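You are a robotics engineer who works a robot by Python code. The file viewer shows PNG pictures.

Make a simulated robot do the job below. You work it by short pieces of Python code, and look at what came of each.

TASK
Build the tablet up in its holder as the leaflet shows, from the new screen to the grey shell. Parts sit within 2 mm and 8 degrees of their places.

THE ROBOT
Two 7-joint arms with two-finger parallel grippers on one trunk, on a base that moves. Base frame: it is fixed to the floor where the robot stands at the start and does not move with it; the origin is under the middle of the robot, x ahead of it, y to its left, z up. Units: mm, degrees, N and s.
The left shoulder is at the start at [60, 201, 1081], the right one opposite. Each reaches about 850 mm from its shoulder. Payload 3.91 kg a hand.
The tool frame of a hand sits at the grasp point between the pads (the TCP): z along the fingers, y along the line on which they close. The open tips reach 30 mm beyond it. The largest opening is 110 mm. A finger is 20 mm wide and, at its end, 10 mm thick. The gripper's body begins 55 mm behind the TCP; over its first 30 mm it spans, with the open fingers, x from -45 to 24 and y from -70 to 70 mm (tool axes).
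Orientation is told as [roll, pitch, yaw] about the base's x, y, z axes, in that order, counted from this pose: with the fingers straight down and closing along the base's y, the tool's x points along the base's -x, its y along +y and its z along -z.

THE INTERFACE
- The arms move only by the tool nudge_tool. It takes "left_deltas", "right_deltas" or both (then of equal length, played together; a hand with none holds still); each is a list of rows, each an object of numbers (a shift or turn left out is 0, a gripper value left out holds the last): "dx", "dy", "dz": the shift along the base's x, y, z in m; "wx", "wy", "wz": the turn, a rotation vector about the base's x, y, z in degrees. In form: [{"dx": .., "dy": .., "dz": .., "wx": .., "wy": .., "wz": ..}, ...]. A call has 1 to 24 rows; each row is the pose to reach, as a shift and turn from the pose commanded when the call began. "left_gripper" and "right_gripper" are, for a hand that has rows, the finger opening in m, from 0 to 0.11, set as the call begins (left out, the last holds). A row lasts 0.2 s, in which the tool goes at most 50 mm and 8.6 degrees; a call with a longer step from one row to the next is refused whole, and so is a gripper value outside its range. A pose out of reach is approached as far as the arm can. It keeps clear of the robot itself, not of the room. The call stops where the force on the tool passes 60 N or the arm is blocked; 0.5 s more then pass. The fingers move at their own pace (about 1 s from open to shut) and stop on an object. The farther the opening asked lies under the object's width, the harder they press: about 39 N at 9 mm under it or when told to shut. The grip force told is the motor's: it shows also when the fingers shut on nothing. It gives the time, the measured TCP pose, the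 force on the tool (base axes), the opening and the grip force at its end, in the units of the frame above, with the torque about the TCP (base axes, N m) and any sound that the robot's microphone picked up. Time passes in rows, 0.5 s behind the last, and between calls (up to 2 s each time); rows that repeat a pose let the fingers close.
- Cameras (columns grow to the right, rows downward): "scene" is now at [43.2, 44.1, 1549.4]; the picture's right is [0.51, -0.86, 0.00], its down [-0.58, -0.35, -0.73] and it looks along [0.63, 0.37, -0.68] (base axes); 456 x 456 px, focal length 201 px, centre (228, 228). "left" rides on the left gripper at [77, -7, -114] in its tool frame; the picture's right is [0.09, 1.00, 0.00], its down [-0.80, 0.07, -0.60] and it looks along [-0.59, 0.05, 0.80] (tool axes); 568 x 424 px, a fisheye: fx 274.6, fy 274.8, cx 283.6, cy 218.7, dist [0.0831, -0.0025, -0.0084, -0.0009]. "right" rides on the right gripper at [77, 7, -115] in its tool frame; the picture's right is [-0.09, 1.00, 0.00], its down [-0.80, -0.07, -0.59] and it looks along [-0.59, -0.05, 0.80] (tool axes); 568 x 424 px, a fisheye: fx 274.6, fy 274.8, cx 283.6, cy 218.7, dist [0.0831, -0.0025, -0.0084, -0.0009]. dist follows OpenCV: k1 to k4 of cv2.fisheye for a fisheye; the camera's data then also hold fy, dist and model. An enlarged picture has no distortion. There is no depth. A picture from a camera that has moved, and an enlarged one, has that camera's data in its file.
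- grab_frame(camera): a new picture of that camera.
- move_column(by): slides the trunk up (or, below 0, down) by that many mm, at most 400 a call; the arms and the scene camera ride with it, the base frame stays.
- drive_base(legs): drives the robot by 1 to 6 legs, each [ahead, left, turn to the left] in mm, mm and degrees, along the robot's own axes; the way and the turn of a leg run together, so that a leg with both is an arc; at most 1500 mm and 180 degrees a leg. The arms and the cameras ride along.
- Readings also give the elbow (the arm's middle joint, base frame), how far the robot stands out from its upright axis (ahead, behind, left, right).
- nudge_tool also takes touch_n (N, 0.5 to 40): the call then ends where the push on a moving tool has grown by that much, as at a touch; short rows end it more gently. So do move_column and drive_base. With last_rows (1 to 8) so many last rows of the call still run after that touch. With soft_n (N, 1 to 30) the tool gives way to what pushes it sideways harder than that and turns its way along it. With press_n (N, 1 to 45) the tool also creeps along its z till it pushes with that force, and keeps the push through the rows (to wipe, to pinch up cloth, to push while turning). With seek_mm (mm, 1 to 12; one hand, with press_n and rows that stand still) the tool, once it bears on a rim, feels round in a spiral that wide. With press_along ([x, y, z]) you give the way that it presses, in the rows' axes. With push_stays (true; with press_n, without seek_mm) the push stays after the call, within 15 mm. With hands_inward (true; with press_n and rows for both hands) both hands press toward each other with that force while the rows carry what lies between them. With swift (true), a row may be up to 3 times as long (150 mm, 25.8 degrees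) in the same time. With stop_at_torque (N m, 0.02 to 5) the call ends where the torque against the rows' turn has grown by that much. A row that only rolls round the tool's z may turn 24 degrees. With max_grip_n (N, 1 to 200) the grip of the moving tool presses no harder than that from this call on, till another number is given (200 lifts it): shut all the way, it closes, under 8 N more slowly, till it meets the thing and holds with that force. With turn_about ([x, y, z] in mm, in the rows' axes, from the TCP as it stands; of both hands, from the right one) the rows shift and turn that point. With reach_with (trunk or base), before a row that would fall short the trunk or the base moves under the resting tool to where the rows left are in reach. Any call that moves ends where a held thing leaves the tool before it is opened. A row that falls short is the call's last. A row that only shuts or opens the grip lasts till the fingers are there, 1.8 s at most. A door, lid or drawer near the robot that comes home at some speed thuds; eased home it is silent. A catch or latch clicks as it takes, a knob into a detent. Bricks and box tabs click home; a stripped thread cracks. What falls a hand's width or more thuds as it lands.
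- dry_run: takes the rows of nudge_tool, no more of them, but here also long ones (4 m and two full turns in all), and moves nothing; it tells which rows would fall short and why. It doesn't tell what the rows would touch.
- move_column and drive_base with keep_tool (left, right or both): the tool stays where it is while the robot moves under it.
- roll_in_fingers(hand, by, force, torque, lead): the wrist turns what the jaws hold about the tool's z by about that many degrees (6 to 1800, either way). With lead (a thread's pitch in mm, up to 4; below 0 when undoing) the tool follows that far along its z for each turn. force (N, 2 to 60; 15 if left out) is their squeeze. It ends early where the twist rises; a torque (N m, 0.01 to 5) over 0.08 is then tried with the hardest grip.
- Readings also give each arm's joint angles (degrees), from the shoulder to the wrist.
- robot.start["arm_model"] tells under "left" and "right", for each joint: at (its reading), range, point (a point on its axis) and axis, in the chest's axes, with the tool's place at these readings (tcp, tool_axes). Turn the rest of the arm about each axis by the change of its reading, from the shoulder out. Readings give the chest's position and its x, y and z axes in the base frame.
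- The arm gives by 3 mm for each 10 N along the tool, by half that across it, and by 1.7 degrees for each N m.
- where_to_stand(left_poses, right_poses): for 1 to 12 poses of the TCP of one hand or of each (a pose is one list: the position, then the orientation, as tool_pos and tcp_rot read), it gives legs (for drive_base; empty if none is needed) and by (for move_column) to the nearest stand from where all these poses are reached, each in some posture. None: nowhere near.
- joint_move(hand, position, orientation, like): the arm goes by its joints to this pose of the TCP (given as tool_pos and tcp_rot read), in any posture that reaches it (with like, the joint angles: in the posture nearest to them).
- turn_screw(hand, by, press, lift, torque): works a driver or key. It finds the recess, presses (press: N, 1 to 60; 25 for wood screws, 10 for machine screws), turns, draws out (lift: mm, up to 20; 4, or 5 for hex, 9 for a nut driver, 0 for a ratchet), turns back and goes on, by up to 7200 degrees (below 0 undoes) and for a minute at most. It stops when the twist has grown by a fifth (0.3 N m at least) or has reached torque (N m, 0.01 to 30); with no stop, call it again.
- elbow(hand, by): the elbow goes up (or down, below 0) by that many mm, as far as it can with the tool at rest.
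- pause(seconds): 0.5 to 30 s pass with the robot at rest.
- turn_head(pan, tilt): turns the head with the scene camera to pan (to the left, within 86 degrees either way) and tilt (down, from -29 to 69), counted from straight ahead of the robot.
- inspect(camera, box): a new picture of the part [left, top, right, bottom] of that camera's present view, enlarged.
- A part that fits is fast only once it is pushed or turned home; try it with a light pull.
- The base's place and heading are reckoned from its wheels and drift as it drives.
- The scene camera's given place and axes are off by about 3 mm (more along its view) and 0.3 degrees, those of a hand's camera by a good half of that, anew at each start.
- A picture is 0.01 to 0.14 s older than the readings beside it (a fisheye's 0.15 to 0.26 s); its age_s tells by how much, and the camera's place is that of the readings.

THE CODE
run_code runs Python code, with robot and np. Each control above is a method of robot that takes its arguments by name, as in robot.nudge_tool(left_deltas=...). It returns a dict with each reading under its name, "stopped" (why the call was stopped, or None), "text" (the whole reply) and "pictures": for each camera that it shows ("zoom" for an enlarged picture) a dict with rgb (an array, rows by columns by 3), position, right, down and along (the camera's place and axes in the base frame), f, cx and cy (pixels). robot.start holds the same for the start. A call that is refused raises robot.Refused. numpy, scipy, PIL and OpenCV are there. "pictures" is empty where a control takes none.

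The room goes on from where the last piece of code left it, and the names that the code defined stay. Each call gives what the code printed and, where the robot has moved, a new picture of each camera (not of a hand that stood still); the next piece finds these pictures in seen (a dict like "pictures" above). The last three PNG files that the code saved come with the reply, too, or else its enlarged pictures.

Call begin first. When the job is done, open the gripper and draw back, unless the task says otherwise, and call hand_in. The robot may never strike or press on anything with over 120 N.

Request:
begin()

```text
The code runs in /workdir/runs/start0.
t: 0.0
left_tool_pos: [321.1, 430.2, 1107.8]
left_tcp_rot: [0.0, 0.1, 0.0]
left_wrist_force: [-0.1, 0.1, 0.2]
left_ft_torque: [-0.01, -0.02, -0.01]
left_opening: 109.9
left_finger_force: 0.2
left_joint angles: [20.7, -2.8, -6.3, 100.1, -18.8, 74.1, -23.2]
left_elbow: [43.6, 312.4, 1398.7]
right_tool_pos: [375.2, 49.4, 1125.5]
right_tcp_rot: [-0.1, 0.2, -0.2]
right_wrist_force: [-0.3, 0.0, -0.2]
right_ft_torque: [0.01, 0.01, 0.04]
right_opening: 109.8
right_finger_force: 0.1
right_joint angles: [-54.1, 30.7, -12.2, 86.7, -8.5, 77.2, 45.8]
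right_elbow: [161.3, -171.6, 1402.3]
trunk travel left (down, up): [-525.0, 65.0]
robot x, y, heading: [-2.2, 2.2, 0.2]
stands out: [428.0, 287.0, 501.0, 297.0]
chest position: [0.1, 1.1, 1081.1]
chest axes: [[1.0, 0.0, -0.0012], [0.0, 1.0, -0.001], [0.0012, 0.001, 1.0]]
head pan, tilt: [30.7, 42.8]
at 0 s; pictures: scene, right, left
```

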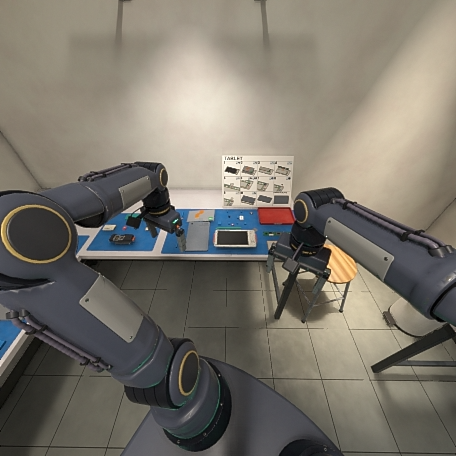

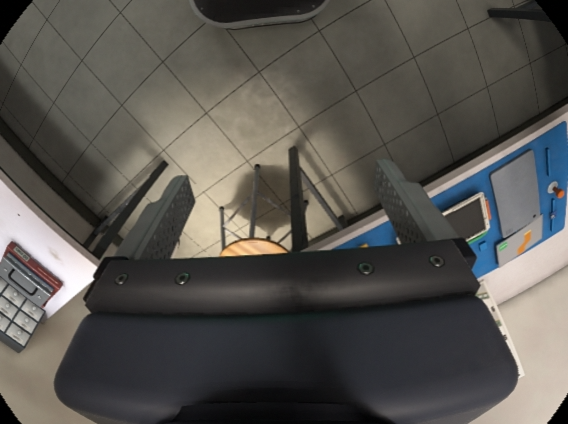

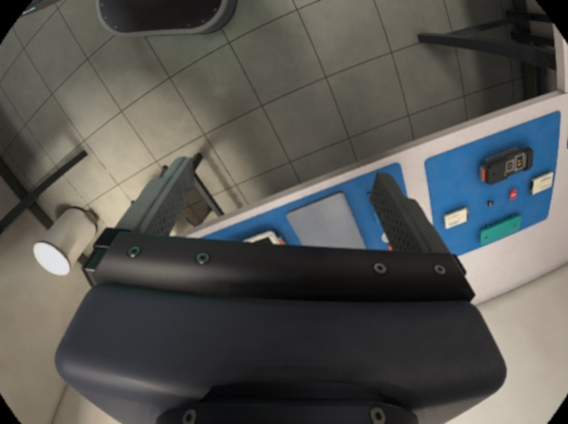

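```python
from PIL import Image
def save(p,name,scale=1):
    im=Image.fromarray(p['rgb'] if isinstance(p,dict) else p)
    if scale!=1: im=im.resize((int(im.width*scale),int(im.height*scale)),Image.LANCZOS)
    im.save(name)
r=robot.inspect(camera='scene',box=[218,145,298,215]); p=r['pictures']['zoom']; print(r['text']); print({k:v for k,v in p.items() if k!='rgb'},p['rgb'].shape)
save(p,'a.png')
r=robot.inspect(camera='scene',box=[170,180,300,270]); save(r['pictures']['zoom'],'b.png')
print(robot.start.keys()); print(robot.start['arm_model'])
```

```text
5.70 times; it has an f, cx and cy of its own
{'position': array([  43.2,   44.1, 1549.4]), 'right': array([ 5.108e-01, -8.597e-01,  3.000e-04]), 'down': array([-0.5847, -0.3476, -0.733 ]), 'along': array([ 0.6302,  0.3742, -0.6803]), 'f': 1143.7, 'cx': 57.0, 'cy': 501.6, 'age_s': 0.121} (456, 456, 3)
dict_keys(['stopped', 'text', 't', 'left_tool_pos', 'left_tcp_rot', 'left_wrist_force', 'left_ft_torque', 'left_opening', 'left_finger_force', 'left_joint angles', 'left_elbow', 'right_tool_pos', 'right_tcp_rot', 'right_wrist_force', 'right_ft_torque', 'right_opening', 'right_finger_force', 'right_joint angles', 'right_elbow', 'trunk travel left (down, up)', 'robot x, y, heading', 'stands out', 'chest position', 'chest axes', 'head pan, tilt', 'pictures', 'arm_model'])
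{'left': {'at': [20.71, -2.84, -6.31, 100.13, -18.84, 74.11, -23.2], 'range': [[-129.0, 129.0], [-84.0, 118.0], [-147.0, 147.0], [2.0, 152.0], [-164.0, 164.0], [-115.0, 115.0], [-172.0, 172.0]], 'point': [[58.9, 145.2, -150.7], [58.7, 200.3, 0.5], [53.9, 233.2, 96.3], [42.7, 310.1, 319.8], [131.0, 348.0, 292.6], [318.6, 428.5, 234.8], [318.7, 428.5, 164.8]], 'axis': [[-0.0011, 0.3419, 0.9397], [-0.3532, 0.879, -0.3203], [0.0475, -0.325, -0.9445], [-0.4538, 0.8354, -0.3103], [-0.8843, -0.3792, 0.2723], [-0.394, 0.9191, 0.0005], [-0.0012, -0.001, 1.0]], 'slides': [False, False, False, False, False, False, False], 'tcp': [318.8, 428.7, 29.8], 'tool_axes': [[-1.0, -0.0001, -0.0012], [-0.0001, 1.0, 0.001], [0.0012, 0.001, -1.0]]}, 'right': {'at': [-54.09, 30.73, -12.22, 86.72, -8.5, 77.17, 45.8], 'range': [[-129.0, 129.0], [-84.0, 118.0], [-147.0, 147.0], [2.0, 152.0], [-164.0, 164.0], [-115.0, 115.0], [-172.0, 172.0]], 'point': [[58.9, -147.2, -151.0], [58.7, -202.5, 0.1], [89.0, -193.1, 96.4], [159.6, -171.1, 321.1], [227.6, -101.4, 299.0], [372.0, 46.8, 251.9], [371.9, 46.8, 181.9]], 'axis': [[0.0011, 0.3439, -0.939], [-0.8102, 0.5507, 0.2007], [0.2986, 0.093, 0.9499], [-0.685, 0.7139, 0.1454], [0.6806, 0.6983, -0.222], [-0.7159, 0.6982, 0.0014], [-0.001, 0.0009, -1.0]], 'slides': [False, False, False, False, False, False, False], 'tcp': [371.8, 46.9, 46.9], 'tool_axes': [[-1.0, 0.0014, 0.001], [0.0014, 1.0, 0.0009], [-0.001, 0.0009, -1.0]]}}
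at 0 s; pictures: a.png, b.png
```

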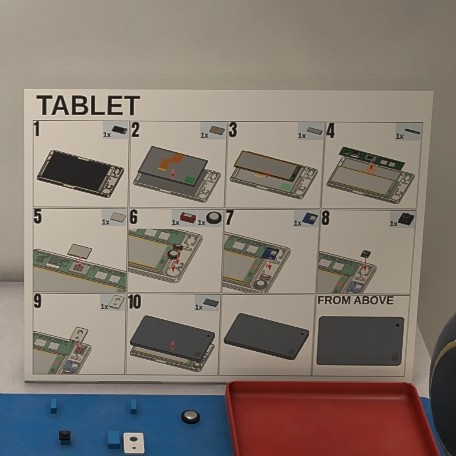

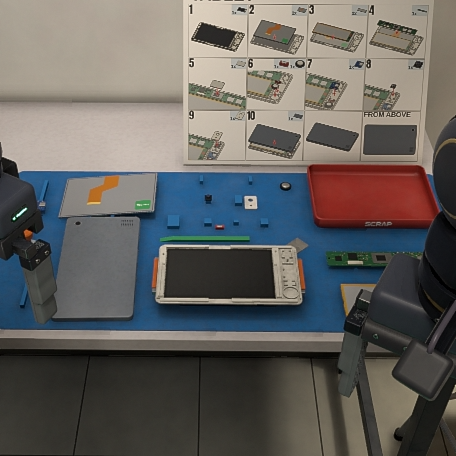

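```python
for n,b in zip('abc',[[175,195,251,271],[230,195,306,271],[75,195,175,275]]):
    r=robot.inspect(camera='scene',box=b); save(r['pictures']['zoom'],n+'.png',2)
```

```text
at 0 s; pictures: a.png, b.png, c.png
```

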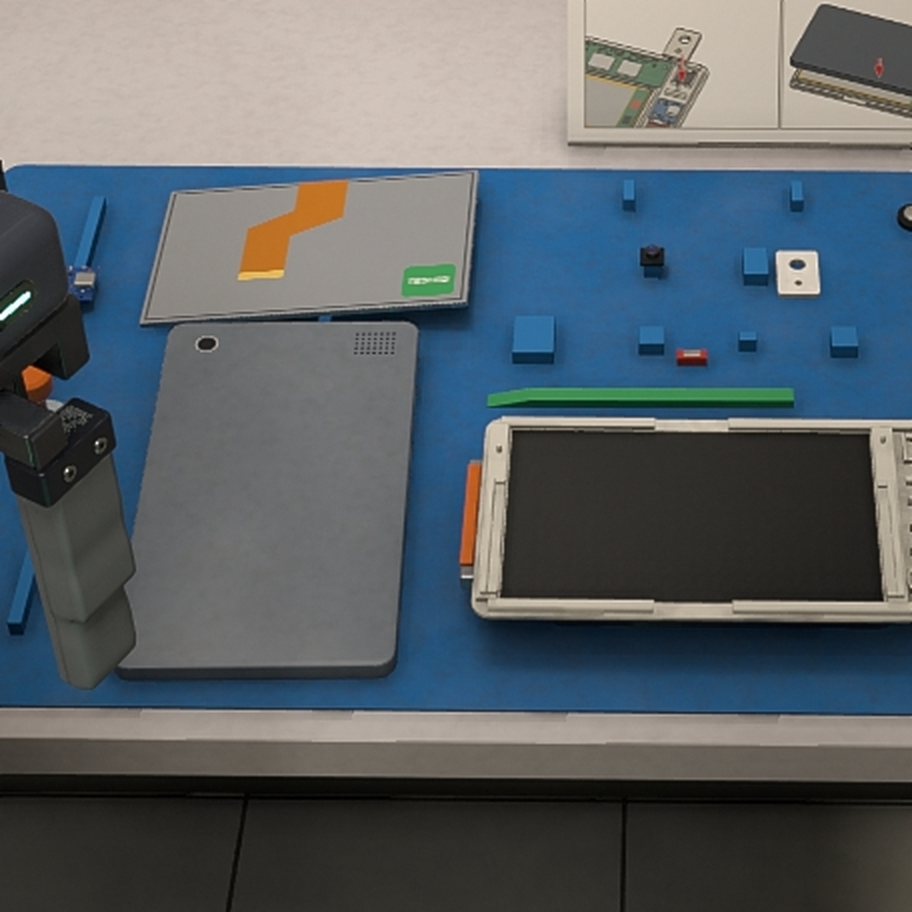

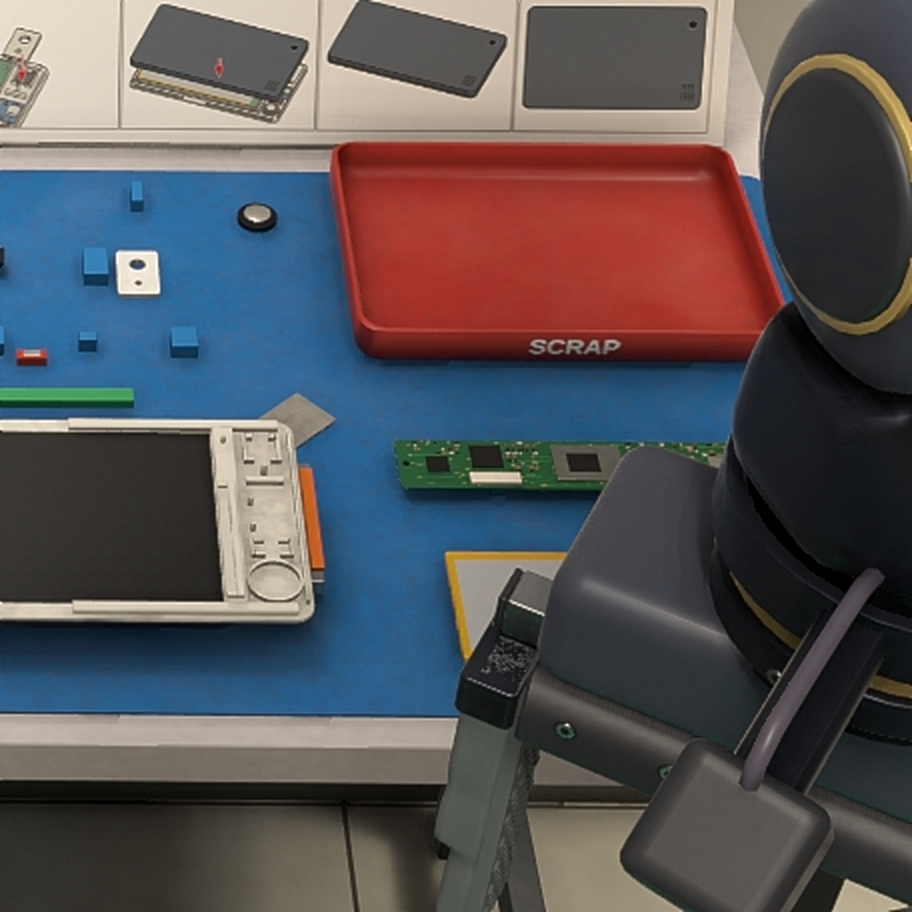

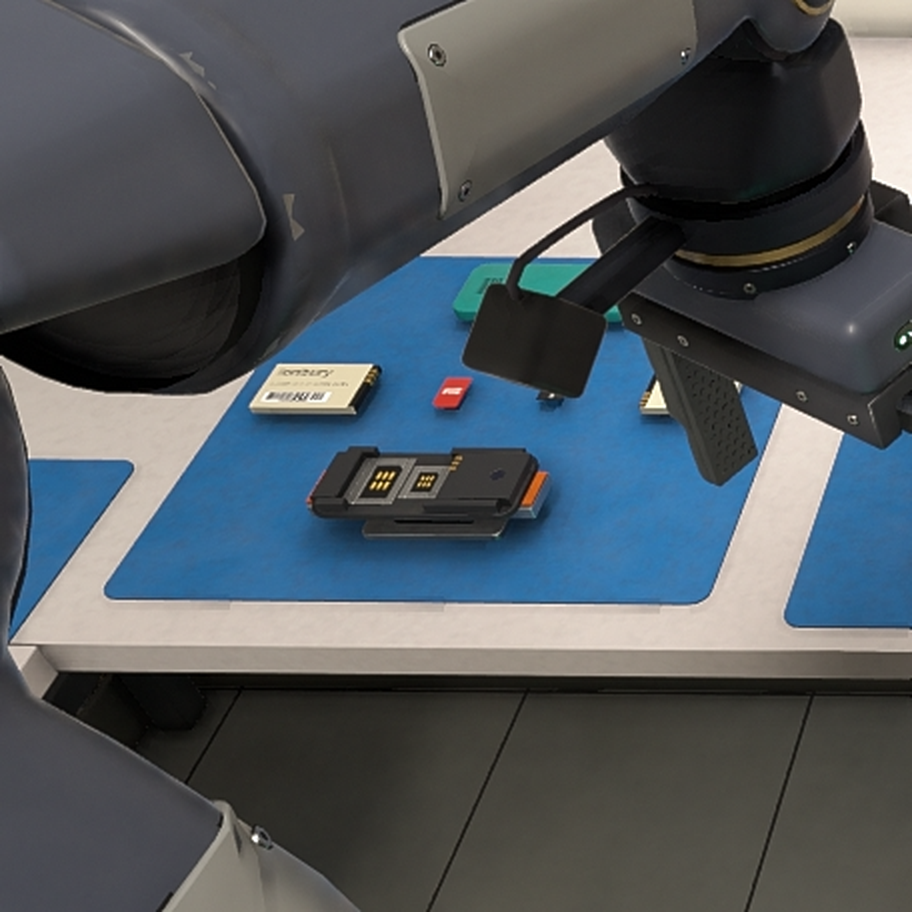

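```python
import cv2
from scipy.spatial.transform import Rotation as Rot
np.set_printoptions(precision=2,suppress=True)
def ray(p,u,v):
    if p.get('dist') is not None and 'fisheye' in str(p.get('model','')):
        K=np.array([[p['f'],0,p['cx']],[0,p['fy'],p['cy']],[0,0,1.]])
        x,y=cv2.fisheye.undistortPoints(np.array([[[u,v]]],float),K,np.array(p['dist'],float))[0,0]
    else:
        x=(u-p['cx'])/p['f']; y=(v-p['cy'])/p['f']
    d=x*np.array(p['right'])+y*np.array(p['down'])+np.array(p['along'])
    return np.array(p['position'],float),d/np.linalg.norm(d)
def hit(p,u,v,z):
    o,d=ray(p,u,v); return o+d*(z-o[2])/d[2]
def proj(p,P):
    P=np.atleast_2d(np.array(P,float))-p['position']
    c=np.stack([P@p['right'],P@p['down'],P@p['along']],1)
    if p.get('dist') is not None and 'fisheye' in str(p.get('model','')):
        r=np.hypot(c[:,0],c[:,1])+1e-9; th=np.arctan2(r,c[:,2]); k=p['dist']
        td=th*(1+k[0]*th**2+k[1]*th**4+k[2]*th**6+k[3]*th**8)
        return np.stack([p['f']*td*c[:,0]/r+p['cx'],p['fy']*td*c[:,1]/r+p['cy']],1)
    return np.stack([p['f']*c[:,0]/c[:,2]+p['cx'],p['f']*c[:,1]/c[:,2]+p['cy']],1)
def tri(rays):
    A=np.zeros((3,3));b=np.zeros(3)
    for o,d in rays:
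        M=np.eye(3)-np.outer(d,d);A+=M;b+=M@o
    P=np.linalg.solve(A,b)
    return P,[float(np.linalg.norm(np.cross(P-o,d))) for o,d in rays]
S=robot.start['pictures']
print({k:v for k,v in S['left'].items() if k!='rgb'})
# shell near-left & near right corner
print(tri([ray(S['scene'],175+388/12,195+665/12),ray(S['left'],288,213),ray(S['right'],491,175)]))
for z in (750,800,850,900):
    a=hit(S['scene'],100,256,z);b=hit(S['scene'],260,257,z); print(z,a,b,np.degrees(np.arctan2(*(b-a)[[1,0]])))
```

```text
{'position': array([ 245.4,  423. , 1223.1]), 'right': array([-0.09,  1.  , -0.  ]), 'down': array([0.8 , 0.07, 0.59]), 'along': array([ 0.59,  0.05, -0.8 ]), 'f': 274.6, 'cx': 283.6, 'cy': 218.7, 'fy': 274.8, 'dist': array([ 0.08, -0.  , -0.01, -0.  ]), 'model': 'fisheye', 'age_s': 0.213}
(array([541.58, 457.09, 805.25]), [1.4591067102383442, 2.033059351147518, 0.620775203329699])
750 [270.57 936.88 750.  ] [680.87 234.04 750.  ] -59.724830324780356
800 [256.35 881.04 800.  ] [640.99 222.16 800.  ] -59.724830324780356
850 [242.13 825.2  850.  ] [601.1  210.28 850.  ] -59.724830324780356
900 [227.91 769.36 900.  ] [561.22 198.4  900.  ] -59.72483032478037
at 0 s; pictures: none, as the robot has not moved
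```

```python
TH=30.3
def Rz(a): return Rot.from_euler('z',a,degrees=True).as_matrix()
def T(P): return np.array(P,float)@Rz(TH)   # base -> table axes
def B(P): return np.array(P,float)@Rz(TH).T
s=S['scene']
for n,(u,v,z) in dict(tab=(235,238,815),shell=(198,236,805),screen=(201,215,805),scrap=(277,216,800),leafL=(222,207,800),leafR=(290,207,800),batt=(275,246,805),leg=(277,318,0),stool1=(303,322,0),stool2=(341,311,0),leftbench=(20,345,800),rl=(376,370,0),bin=(390,325,0)).items():
    print(n,T(hit(s,u,v,z)))
```

```text
tab [775.94 -14.48 815.  ]
shell [798.82 178.33 805.  ]
screen [972.36 181.02 805.  ]
scrap [ 972.63 -264.96  800.  ]
leafL [1057.67   60.45  800.  ]
leafR [1060.9  -360.49  800.  ]
batt [ 731.68 -212.85  805.  ]
leg [ 719.04 -354.42    0.  ]
stool1 [ 690.54 -545.47    0.  ]
stool2 [ 777.31 -866.46    0.  ]
leftbench [281.79 718.93 800.  ]
rl [ 391.38 -935.19    0.  ]
bin [  673.43 -1189.25     0.  ]
at 0 s; pictures: none, as the robot has not moved
```

```python
r=robot.drive_base(legs=[[0,0,30.1],[290,0,0]]); print(r['text'])
r=robot.turn_head(pan=0,tilt=50); print(r['text'])
```

```text
t: 3.3
left_tool_pos: [317.2, 680.9, 1108.4]
left_tcp_rot: [-0.1, 0.2, 29.7]
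left_wrist_force: [0.9, 0.5, 0.4]
left_ft_torque: [-0.02, 0.01, -0.03]
left_opening: 109.9
left_finger_force: 0.1
left_joint angles: [20.7, -3.2, -6.4, 100.3, -18.8, 74.3, -23.4]
left_elbow: [133.7, 437.9, 1399.8]
right_tool_pos: [553.1, 376.6, 1126.2]
right_tcp_rot: [-0.1, 0.3, 29.7]
right_wrist_force: [0.7, 0.1, -0.4]
right_ft_torque: [0.0, 0.05, 0.01]
right_opening: 109.8
right_finger_force: 0.1
right_joint angles: [-54.4, 30.5, -12.2, 86.9, -8.5, 77.3, 46.1]
right_elbow: [476.9, 80.6, 1401.4]
trunk travel left (down, up): [-525.0, 65.0]
robot x, y, heading: [253.8, 145.3, 29.7]
stands out: [429.0, 287.0, 501.0, 297.0]
chest position: [254.3, 150.6, 1080.5]
chest axes: [[0.8678, 0.4969, -0.0039], [-0.4969, 0.8678, -0.001], [0.0029, 0.0028, 1.0]]
head pan, tilt: [30.7, 42.8]
t: 4.7
left_tool_pos: [316.4, 681.3, 1109.2]
left_tcp_rot: [-0.1, 0.1, 29.7]
left_wrist_force: [-0.4, 0.5, 0.6]
left_ft_torque: [0.02, -0.01, -0.03]
left_opening: 109.9
left_finger_force: 0.0
left_joint angles: [20.7, -2.8, -6.3, 100.1, -18.8, 74.2, -23.2]
left_elbow: [135.9, 442.2, 1399.9]
right_tool_pos: [551.8, 376.2, 1126.9]
right_tcp_rot: [-0.1, 0.3, 29.7]
right_wrist_force: [-1.0, 0.5, -0.1]
right_ft_torque: [0.02, -0.02, 0.03]
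right_opening: 109.8
right_finger_force: 0.1
right_joint angles: [-54.1, 30.8, -12.2, 86.6, -8.5, 77.3, 45.8]
right_elbow: [476.8, 81.5, 1400.7]
trunk travel left (down, up): [-525.0, 65.0]
robot x, y, heading: [253.6, 145.2, 29.7]
stands out: [428.0, 287.0, 501.0, 297.0]
chest position: [251.3, 149.1, 1080.3]
chest axes: [[0.8678, 0.497, -0.0012], [-0.497, 0.8678, -0.001], [0.0005, 0.0015, 1.0]]
head pan, tilt: [-0.1, 50.1]
at 5 s; pictures: scene, right, left
```

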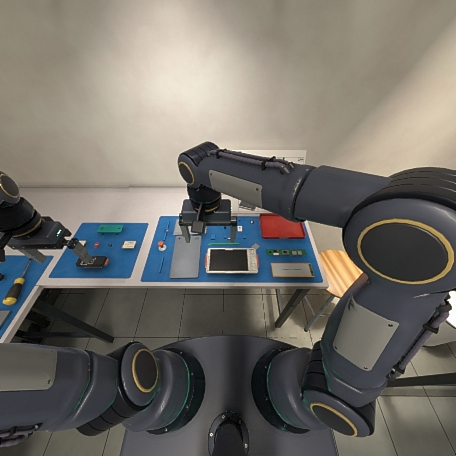

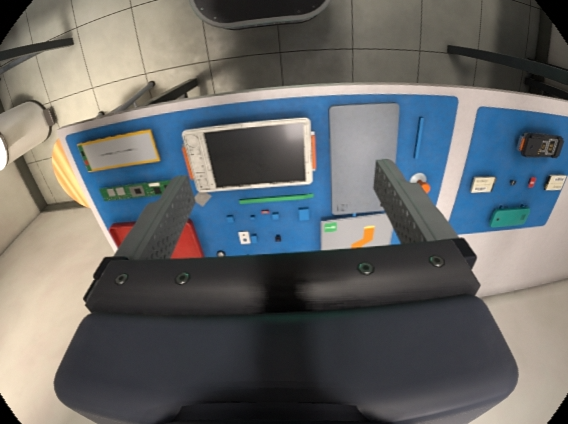

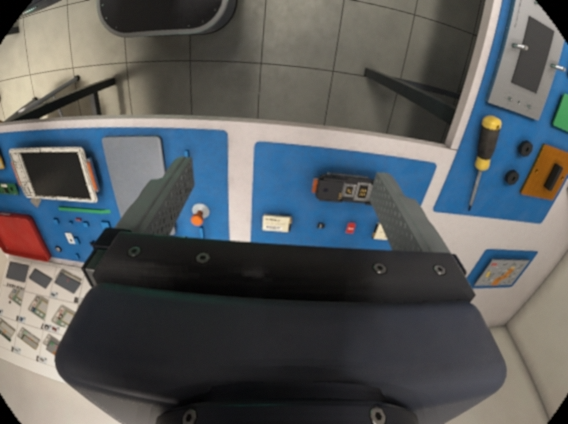

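```python
O=np.array([253.6,145.2,0.]); TH=30.0
def T(P): return (np.array(P,float)-O)@Rz(TH)
def B(P): return np.array(P,float)@Rz(TH).T+O
def Tv(v): return np.array(v,float)@Rz(TH)
def Bv(v): return np.array(v,float)@Rz(TH).T
R0=np.diag([-1.,1,-1])
last=r
def upd(r):
    global last
    if 'left_tool_pos' in r: last=r
    return r
def pos(h): return T(last[h+'_tool_pos'])
def rotB(h): return Rot.from_euler('xyz',last[h+'_tcp_rot'],degrees=True).as_matrix()
def rot(h): return Rz(-TH)@rotB(h)      # table-frame turn from the down pose
def eul(h): return Rot.from_matrix(rot(h)).as_euler('xyz',degrees=True)
def E(r=0,p=0,y=0): return Rot.from_euler('xyz',[r,p,y],degrees=True).as_matrix()
def st(h):
    print(h,'pos',pos(h),'rpy',eul(h),'F',Tv(last[h+'_wrist_force']),'open',last[h+'_opening'],'grip',last[h+'_finger_force'],'stop',last.get('stopped'), [l for l in last['text'].split('\n') if 'sound' in l or 'hear' in l])
def mkrows(d,w,step=40,astep=7.5,hold=0,n=None):
    d=Bv(d)/1000; w=Bv(w)
    if n is None: n=max(1,int(np.ceil(max(np.linalg.norm(d)*1000/step,np.linalg.norm(w)/astep))))
    rows=[dict(zip(['dx','dy','dz','wx','wy','wz'],map(float,np.r_[d,w]*(i+1)/n))) for i in range(n)]
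    return rows+[rows[-1]]*hold
def rel(h,d=(0,0,0),w=(0,0,0),grip=None,step=40,astep=7.5,hold=0,n=None,**kw):
    rows=mkrows(d,w,step,astep,hold,n)
    if len(rows)>24:
        k=int(np.ceil(len(rows)/22))
        for i in range(k):
            r=rel(h,np.array(d,float)/k,np.array(w,float)/k,grip,step,astep,hold if i==k-1 else 0,**kw)
            if r['stopped']: break
        return r
    a={h+'_deltas':rows}
    if grip is not None: a[h+'_gripper']=grip/1000
    r=upd(robot.nudge_tool(**a,**kw))
    if r['stopped']: print('STOPPED',r['stopped'])
    return r
def go(h,P=None,R=None,**kw):
    d=np.zeros(3) if P is None else np.array(P,float)-pos(h)
    w=np.zeros(3) if R is None else Rot.from_matrix(R@rot(h).T).as_rotvec(degrees=True)
    return rel(h,d,w,**kw)
def dry(h,P,R):
    d=np.array(P,float)-pos(h); w=Rot.from_matrix(R@rot(h).T).as_rotvec(degrees=True)
    return robot.dry_run(**{h+'_deltas':mkrows(d,w,step=60,astep=12)})['text']
def zoom(cam,box):
    return robot.inspect(camera=cam,box=[int(round(b)) for b in box])['pictures']['zoom']
def grab(cam): return robot.grab_frame(camera=cam)['pictures'][cam]
st('left');st('right')
r=go('right',[330,-380,1100],E()); st('right'); print(r['text'])
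```

```text
left pos [ 322.44  432.88 1109.2 ] rpy [-0.1  0.1 -0.3] F [-0.1   0.63  0.6 ] open 109.9 grip 0.0 stop None []
right pos [ 373.75   50.95 1126.9 ] rpy [-0.1  0.3 -0.3] F [-0.62  0.93 -0.1 ] open 109.8 grip 0.1 stop None []
right pos [ 328.96 -381.03 1100.  ] rpy [ 0.   0.2 -0.3] F [ 0.38 -0.34 -0.2 ] open 109.8 grip 0.1 stop None []
t: 7.5
left_tool_pos: [316.8, 679.3, 1108.1]
left_tcp_rot: [-0.1, 0.1, 29.7]
left_wrist_force: [-0.8, -1.0, -0.1]
left_ft_torque: [-0.01, 0.0, 0.04]
left_opening: 109.9
left_finger_force: 0.1
left_joint angles: [20.7, -2.8, -6.3, 100.1, -18.8, 74.2, -23.2]
left_elbow: [135.9, 442.2, 1399.9]
right_tool_pos: [729.0, -20.3, 1100.0]
right_tcp_rot: [0.0, 0.2, 29.7]
right_wrist_force: [0.5, -0.1, -0.2]
right_ft_torque: [0.03, 0.01, -0.01]
right_opening: 109.8
right_finger_force: 0.1
right_joint angles: [-20.9, -4.0, -37.7, 104.9, -22.6, 73.6, -11.2]
right_elbow: [447.1, -116.2, 1396.9]
right joints allow a turn about the tool's z of: [180.0, -160.0]
trunk travel left (down, up): [-525.0, 65.0]
robot x, y, heading: [253.6, 145.2, 29.7]
stands out: [377.0, 287.0, 500.0, 453.0]
chest position: [252.3, 147.3, 1081.2]
chest axes: [[0.8678, 0.497, -0.0009], [-0.497, 0.8678, -0.0001], [0.0007, 0.0005, 1.0]]
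head pan, tilt: [-0.1, 50.1]
at 8 s; pictures: scene, right
```

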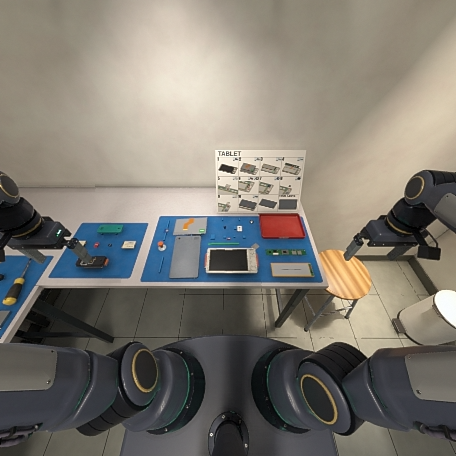

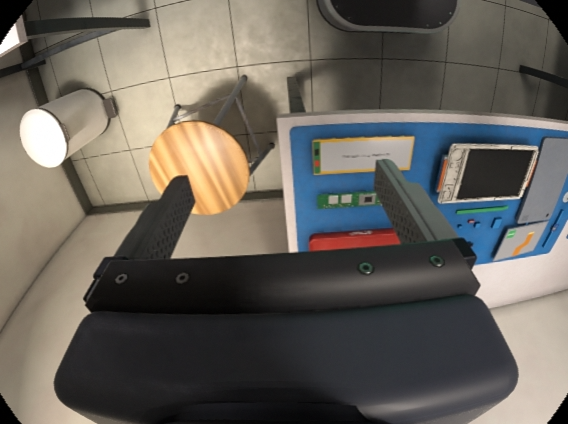

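```python
S0=dict(seen)
save(zoom('scene',[212,146,308,218]),'a.png',2)
zA=zoom('scene',[140,210,216,286]);save(zA,'b.png',2)
zB=zoom('scene',[200,210,276,286]);save(zB,'c.png',2)
zC=zoom('scene',[250,210,326,286])
```

```text
at 8 s; pictures: a.png, b.png, c.png
```

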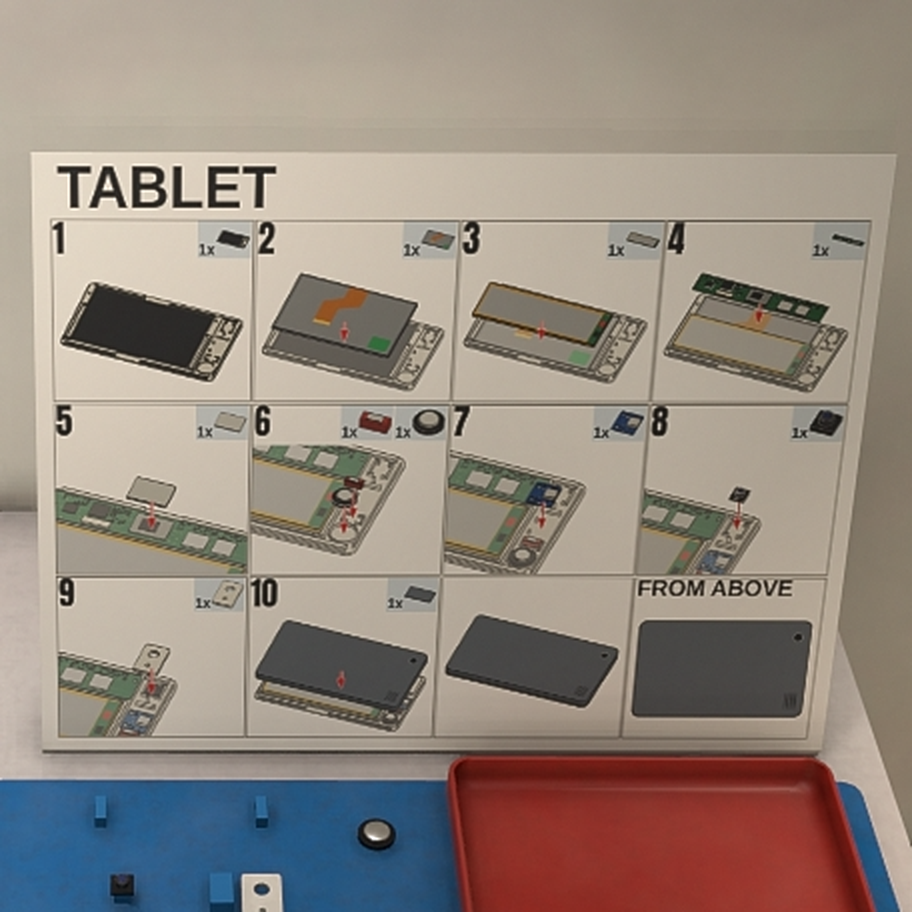

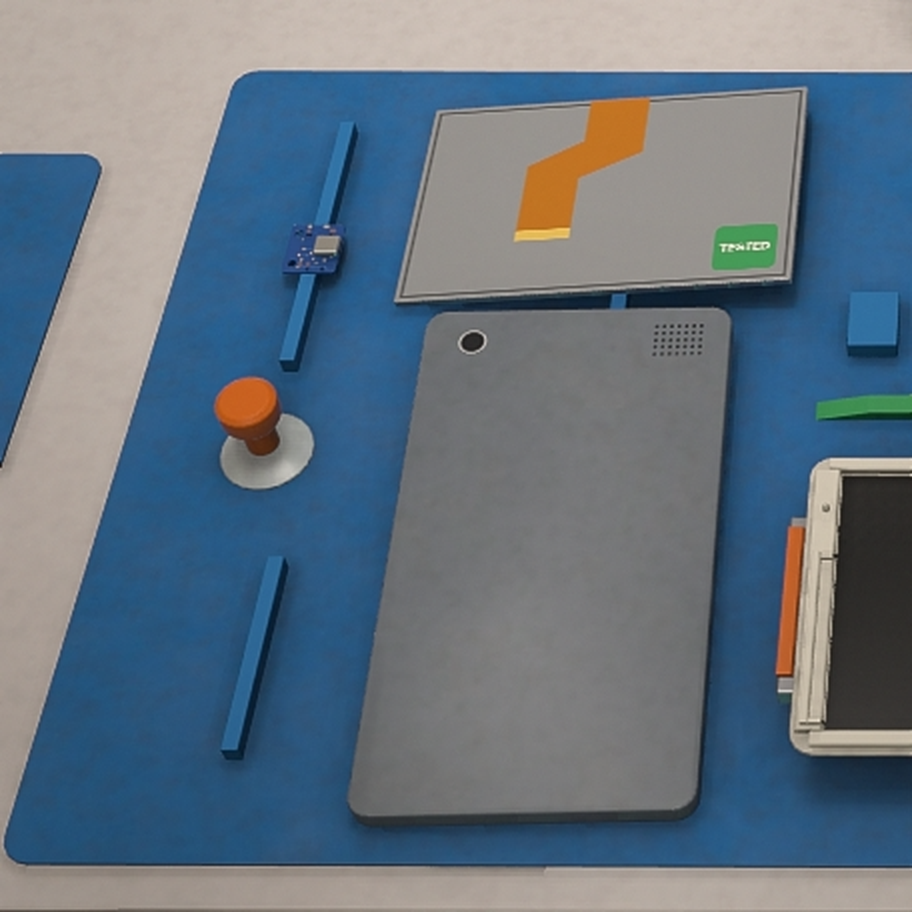

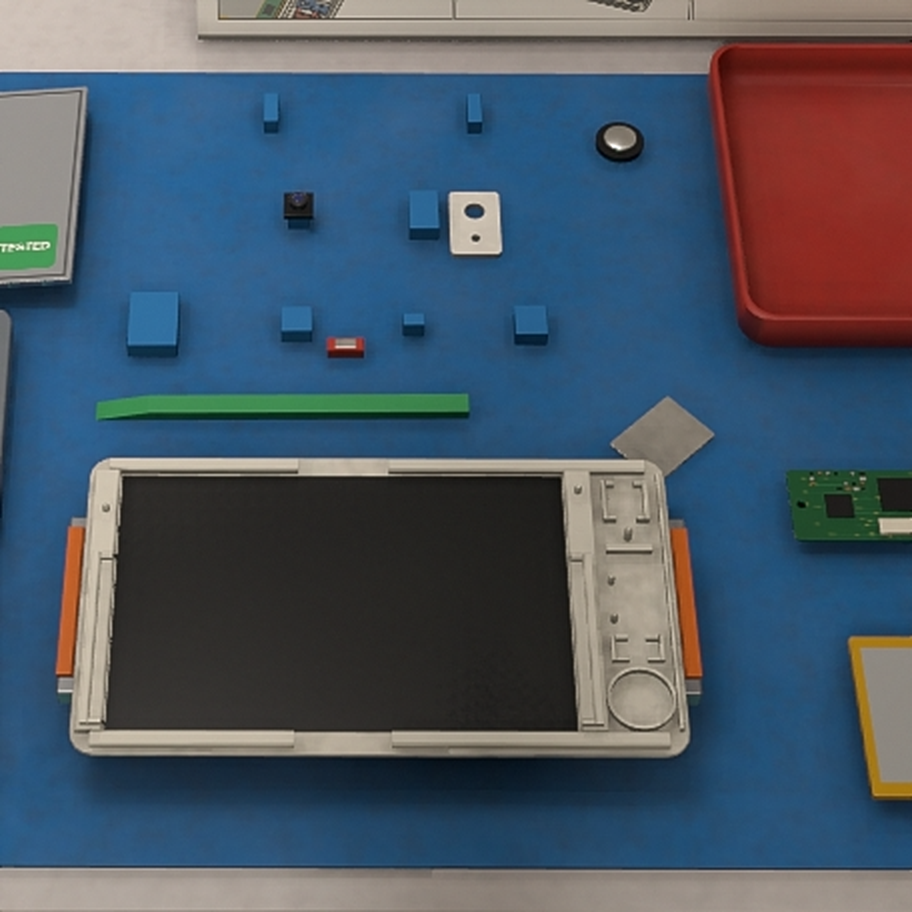

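```python
s=S0['scene']
print(T(hit(s,212+45/9.5,146+755/9.5,800)),T(hit(s,212+820/9.5,146+755/9.5,800)))
o,d=ray(s,212+32/9.5,146+152/9.5); o=T(o);d=Tv(d); print([o+d*(y-o[1])/d[1] for y in (55,60,65)])
print(dry('right',[600,-150,1090],E(0,-55,0)))
```

```text
[680.97  54.37 800.  ] [ 679.04 -341.49  800.  ]
[array([ 843.04,   55.  , 1043.71]), array([919.38,  60.  , 996.16]), array([995.72,  65.  , 948.61])]
every row is in reach
at 8 s; pictures: scene
```

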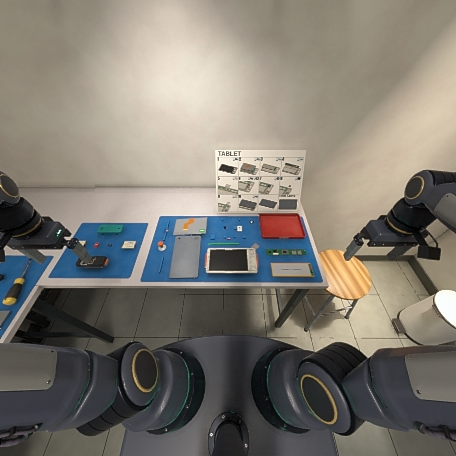

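```python
zL=zoom('scene',[212,134,308,230])
def H(p,u,v,z,s=1): return T(hit(p,(u+.5)/s-.5,(v+.5)/s-.5,z))
print(H(zL,45,755,800,2),H(zL,820,755,800,2))
o,d=ray(zL,32/2,152/2); o=T(o);d=Tv(d); print([o+d*(y-o[1])/d[1] for y in (55,60,65)])
o,d=ray(zL,895/2,155/2); o=T(o);d=Tv(d); print([o+d*(y-o[1])/d[1] for y in (-350,-360,-370)])
print(H(zA,20,863,800,2),H(zB,900,868,800,2))
```

```text
[762.08  57.15 800.  ] [ 760.05 -359.78  800.  ]
[array([ 887.18,   55.  , 1075.98]), array([ 967.75,   60.  , 1031.53]), array([1048.33,   65.  ,  987.07])]
[array([ 884.97, -350.  , 1074.63]), array([ 908.7 , -360.  , 1061.47]), array([ 932.44, -370.  , 1048.3 ])]
[391.17 339.83 800.  ] [ 386.87 -182.73  800.  ]
at 8 s; pictures: 018_zoom.png
```

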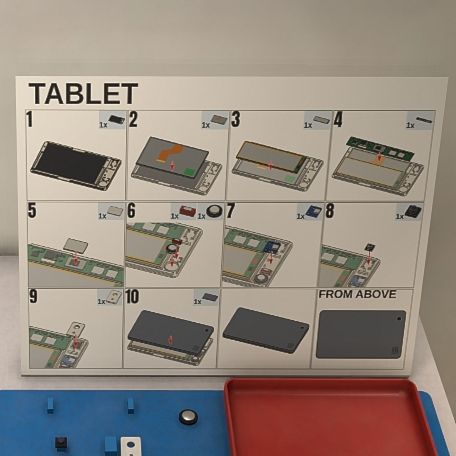

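```python
r=go('right',[640,-150,1090],E(0,-40,0)); st('right'); print(r['text'][-900:])
```

```text
right pos [ 639.08 -148.89 1090.1 ] rpy [ -0.3 -40.3   0.2] F [-0.53  0.08 -0.2 ] open 109.8 grip 0.0 stop None []
0, 1108.9]
left_tcp_rot: [-0.1, 0.1, 29.7]
left_wrist_force: [-0.3, 0.2, 0.6]
left_ft_torque: [-0.01, -0.04, -0.06]
left_opening: 109.9
left_finger_force: 0.0
left_joint angles: [20.7, -2.9, -6.3, 100.2, -18.8, 74.2, -23.2]
left_elbow: [135.9, 442.2, 1399.9]
right_tool_pos: [881.5, 335.8, 1090.1]
right_tcp_rot: [-0.3, -40.3, 30.2]
right_wrist_force: [-0.5, -0.2, -0.2]
right_ft_torque: [0.0, -0.04, 0.0]
right_opening: 109.8
right_finger_force: 0.0
right_joint angles: [-33.9, 36.2, -31.6, 85.1, -13.6, 26.0, 16.2]
right_elbow: [541.1, 93.8, 1375.3]
right joints allow a turn about the tool's z of: [210.0, -220.0]
trunk travel left (down, up): [-525.0, 65.0]
robot x, y, heading: [253.6, 145.2, 29.7]
stands out: [668.0, 287.0, 500.0, 297.0]
chest position: [252.5, 148.2, 1081.4]
chest axes: [[0.8677, 0.497, -0.0015], [-0.497, 0.8677, -0.0006], [0.001, 0.0013, 1.0]]
head pan, tilt: [-0.1, 50.1]
at 11 s; pictures: scene, right
```

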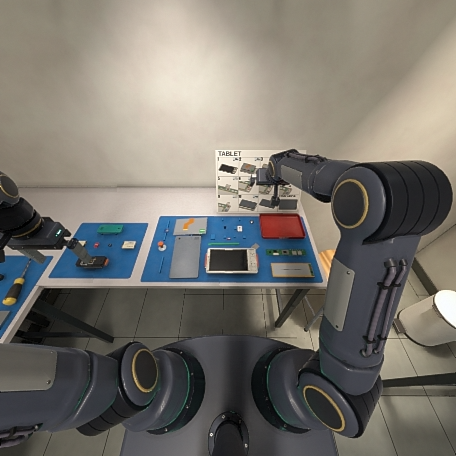

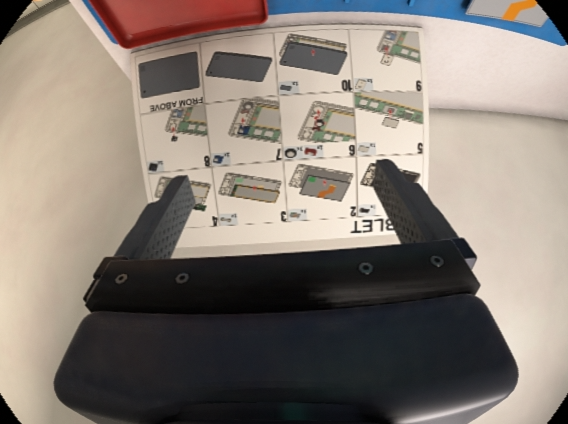

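```python
def zc(cam,u,v,hw): return zoom(cam,[u-hw,v-hw,u+hw,v+hw])
def flip(p): return p['rgb'][::-1,::-1].copy()
cs={2:(318,188),3:(247,190),4:(185,192),5:(390,120),6:(320,125),7:(247,128),8:(178,135),9:(390,60),10:(315,62),12:(168,80)}
Z={k:zc('right',*c,45) for k,c in cs.items()}
print(Z[2]['rgb'].shape,{k:v for k,v in Z[2].items() if k!='rgb'})
save(np.hstack([flip(Z[2]),flip(Z[3])]),'a.png',1.3)
save(np.hstack([flip(Z[5]),flip(Z[6])]),'b.png',1.3)
save(np.hstack([flip(Z[7]),flip(Z[8])]),'c.png',1.3)
```

```text
(568, 568, 3) {'position': array([ 762.7,  273.8, 1127.2]), 'right': array([-0.44,  0.9 ,  0.05]), 'down': array([0.23, 0.05, 0.97]), 'along': array([ 0.87,  0.44, -0.23]), 'f': 1668.4, 'cx': 65.4, 'cy': 478.7, 'age_s': 0.25}
at 11 s; pictures: a.png, b.png, c.png
```

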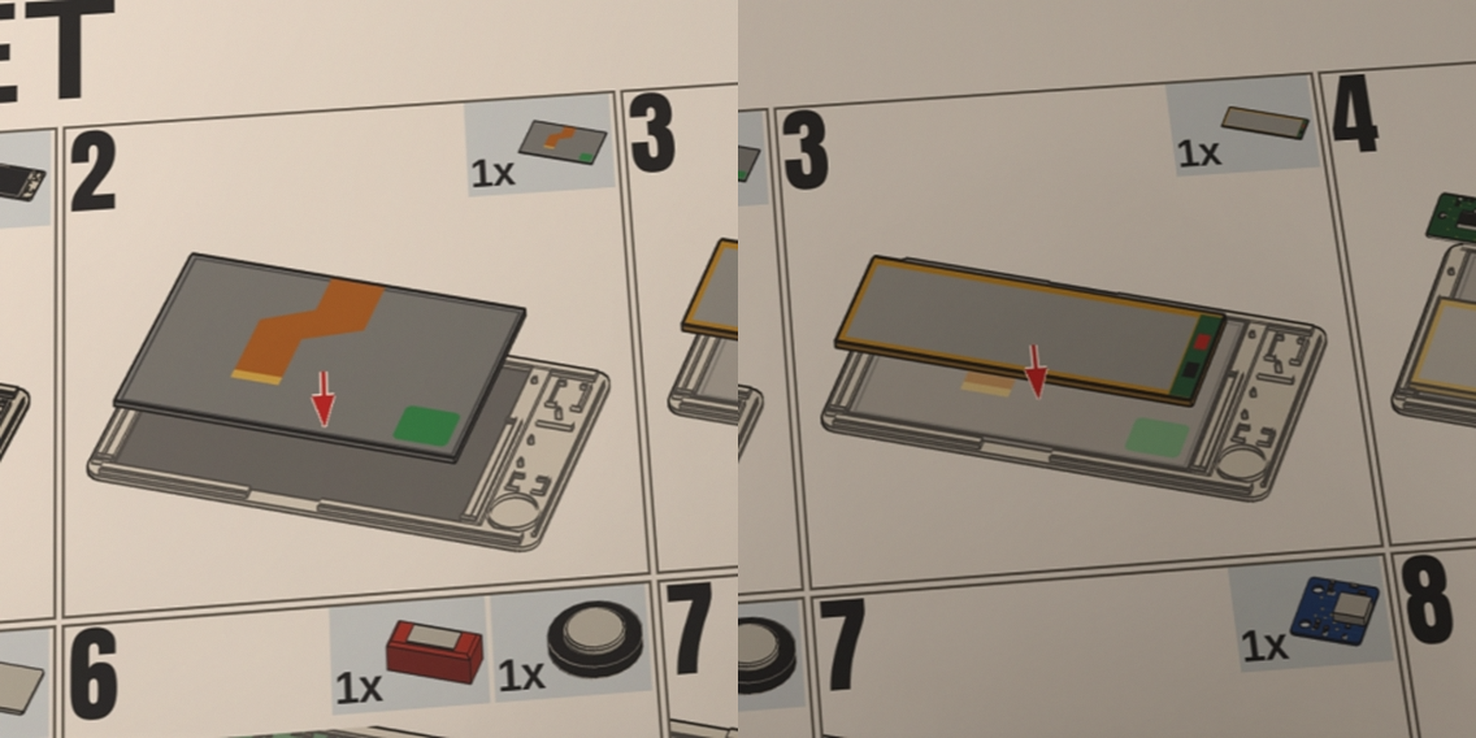

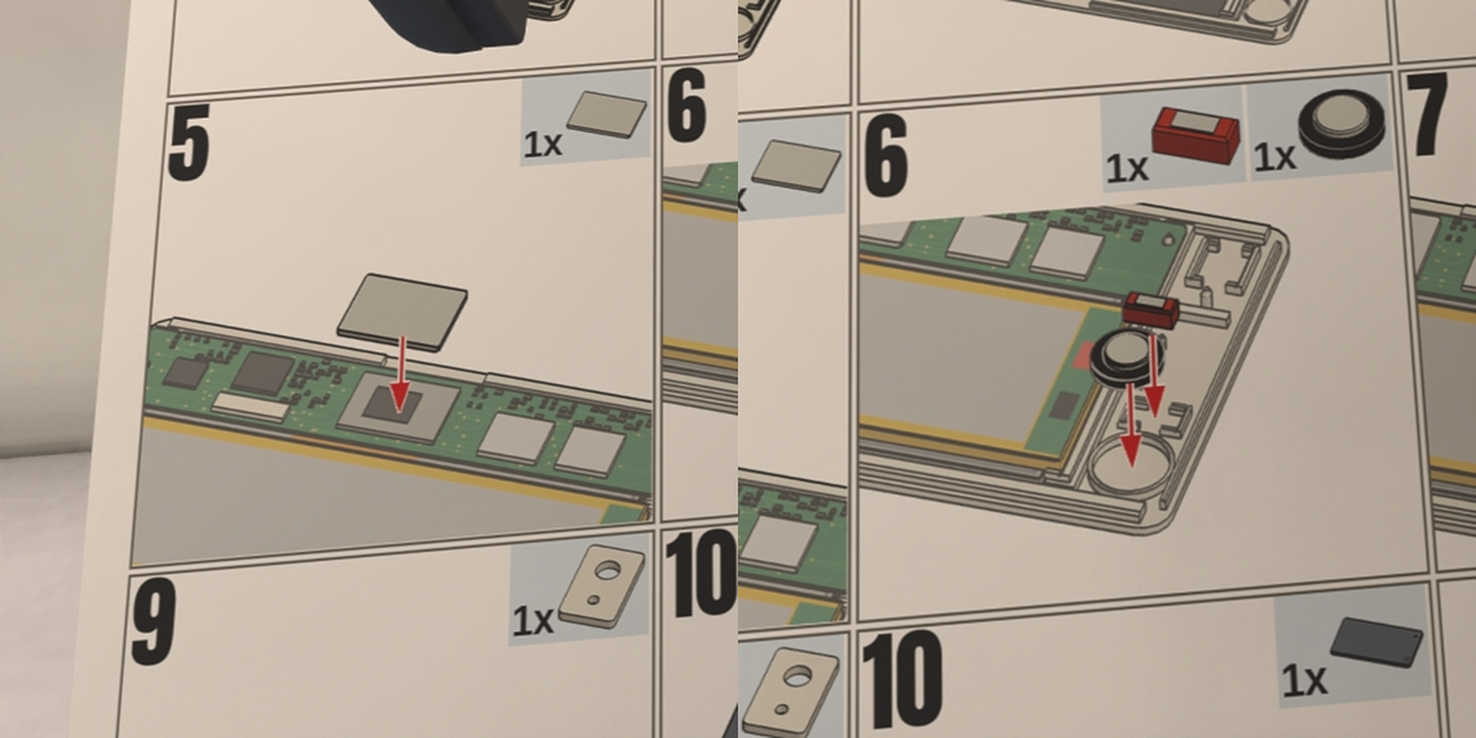

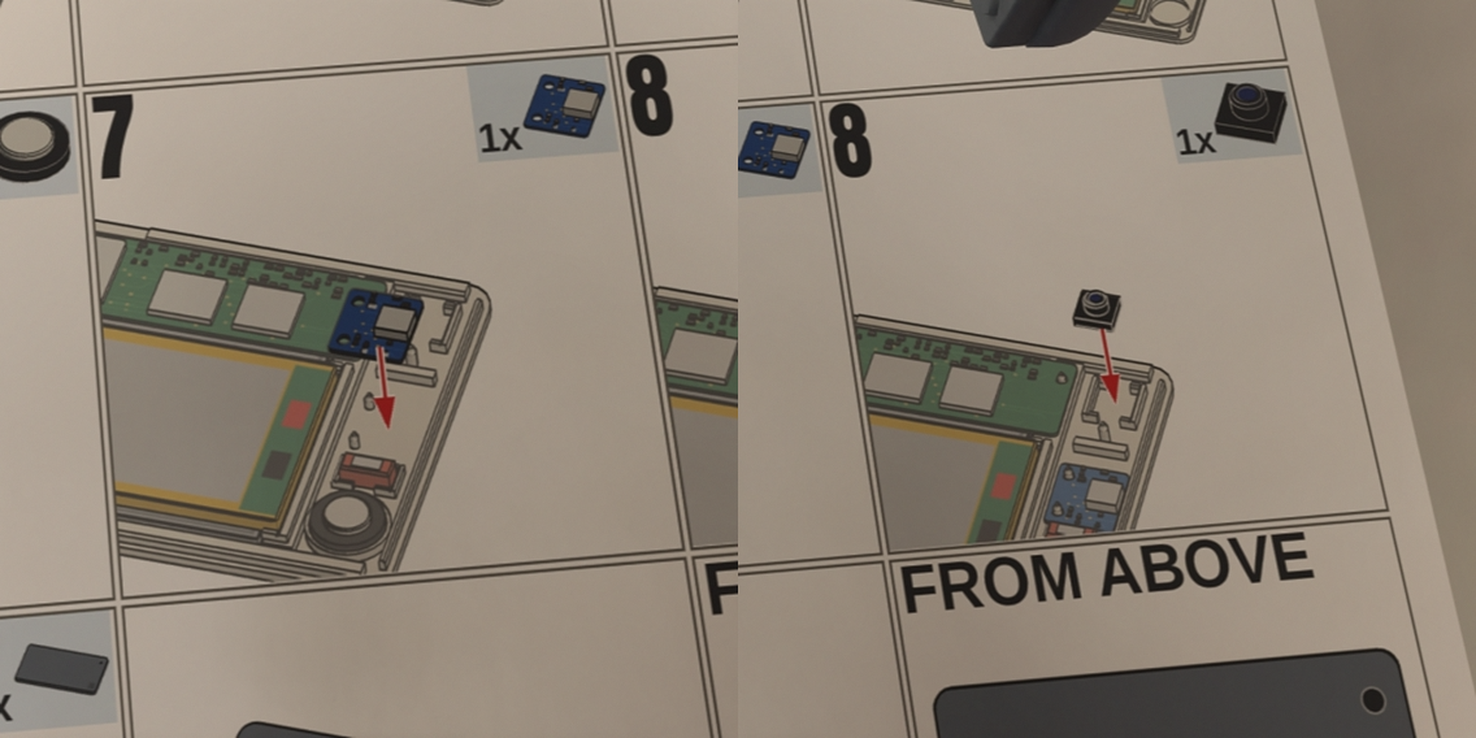

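```python
save(np.hstack([flip(Z[9]),flip(Z[10])]),'a.png',1.3)
r=rel('right',[0,-60,30]); p=grab('right'); 
o,d=ray(Z[4],284,284); P4=o+d*((B([880,0,0])-o)@Bv([1,0,0]))/(d@Bv([1,0,0]))
u,v=proj(p,P4)[0]; Z[4]=zc('right',u,v,45)
r=rel('right',[0,190,0]); p=grab('right'); u,v=proj(p,P4+Bv([0,300,0]))[0]; Z[1]=zc('right',u,v,45)
save(np.hstack([flip(Z[1]),flip(Z[4])]),'b.png',1.3)
```

```text
at 13 s; pictures: scene, right, a.png, b.png
```

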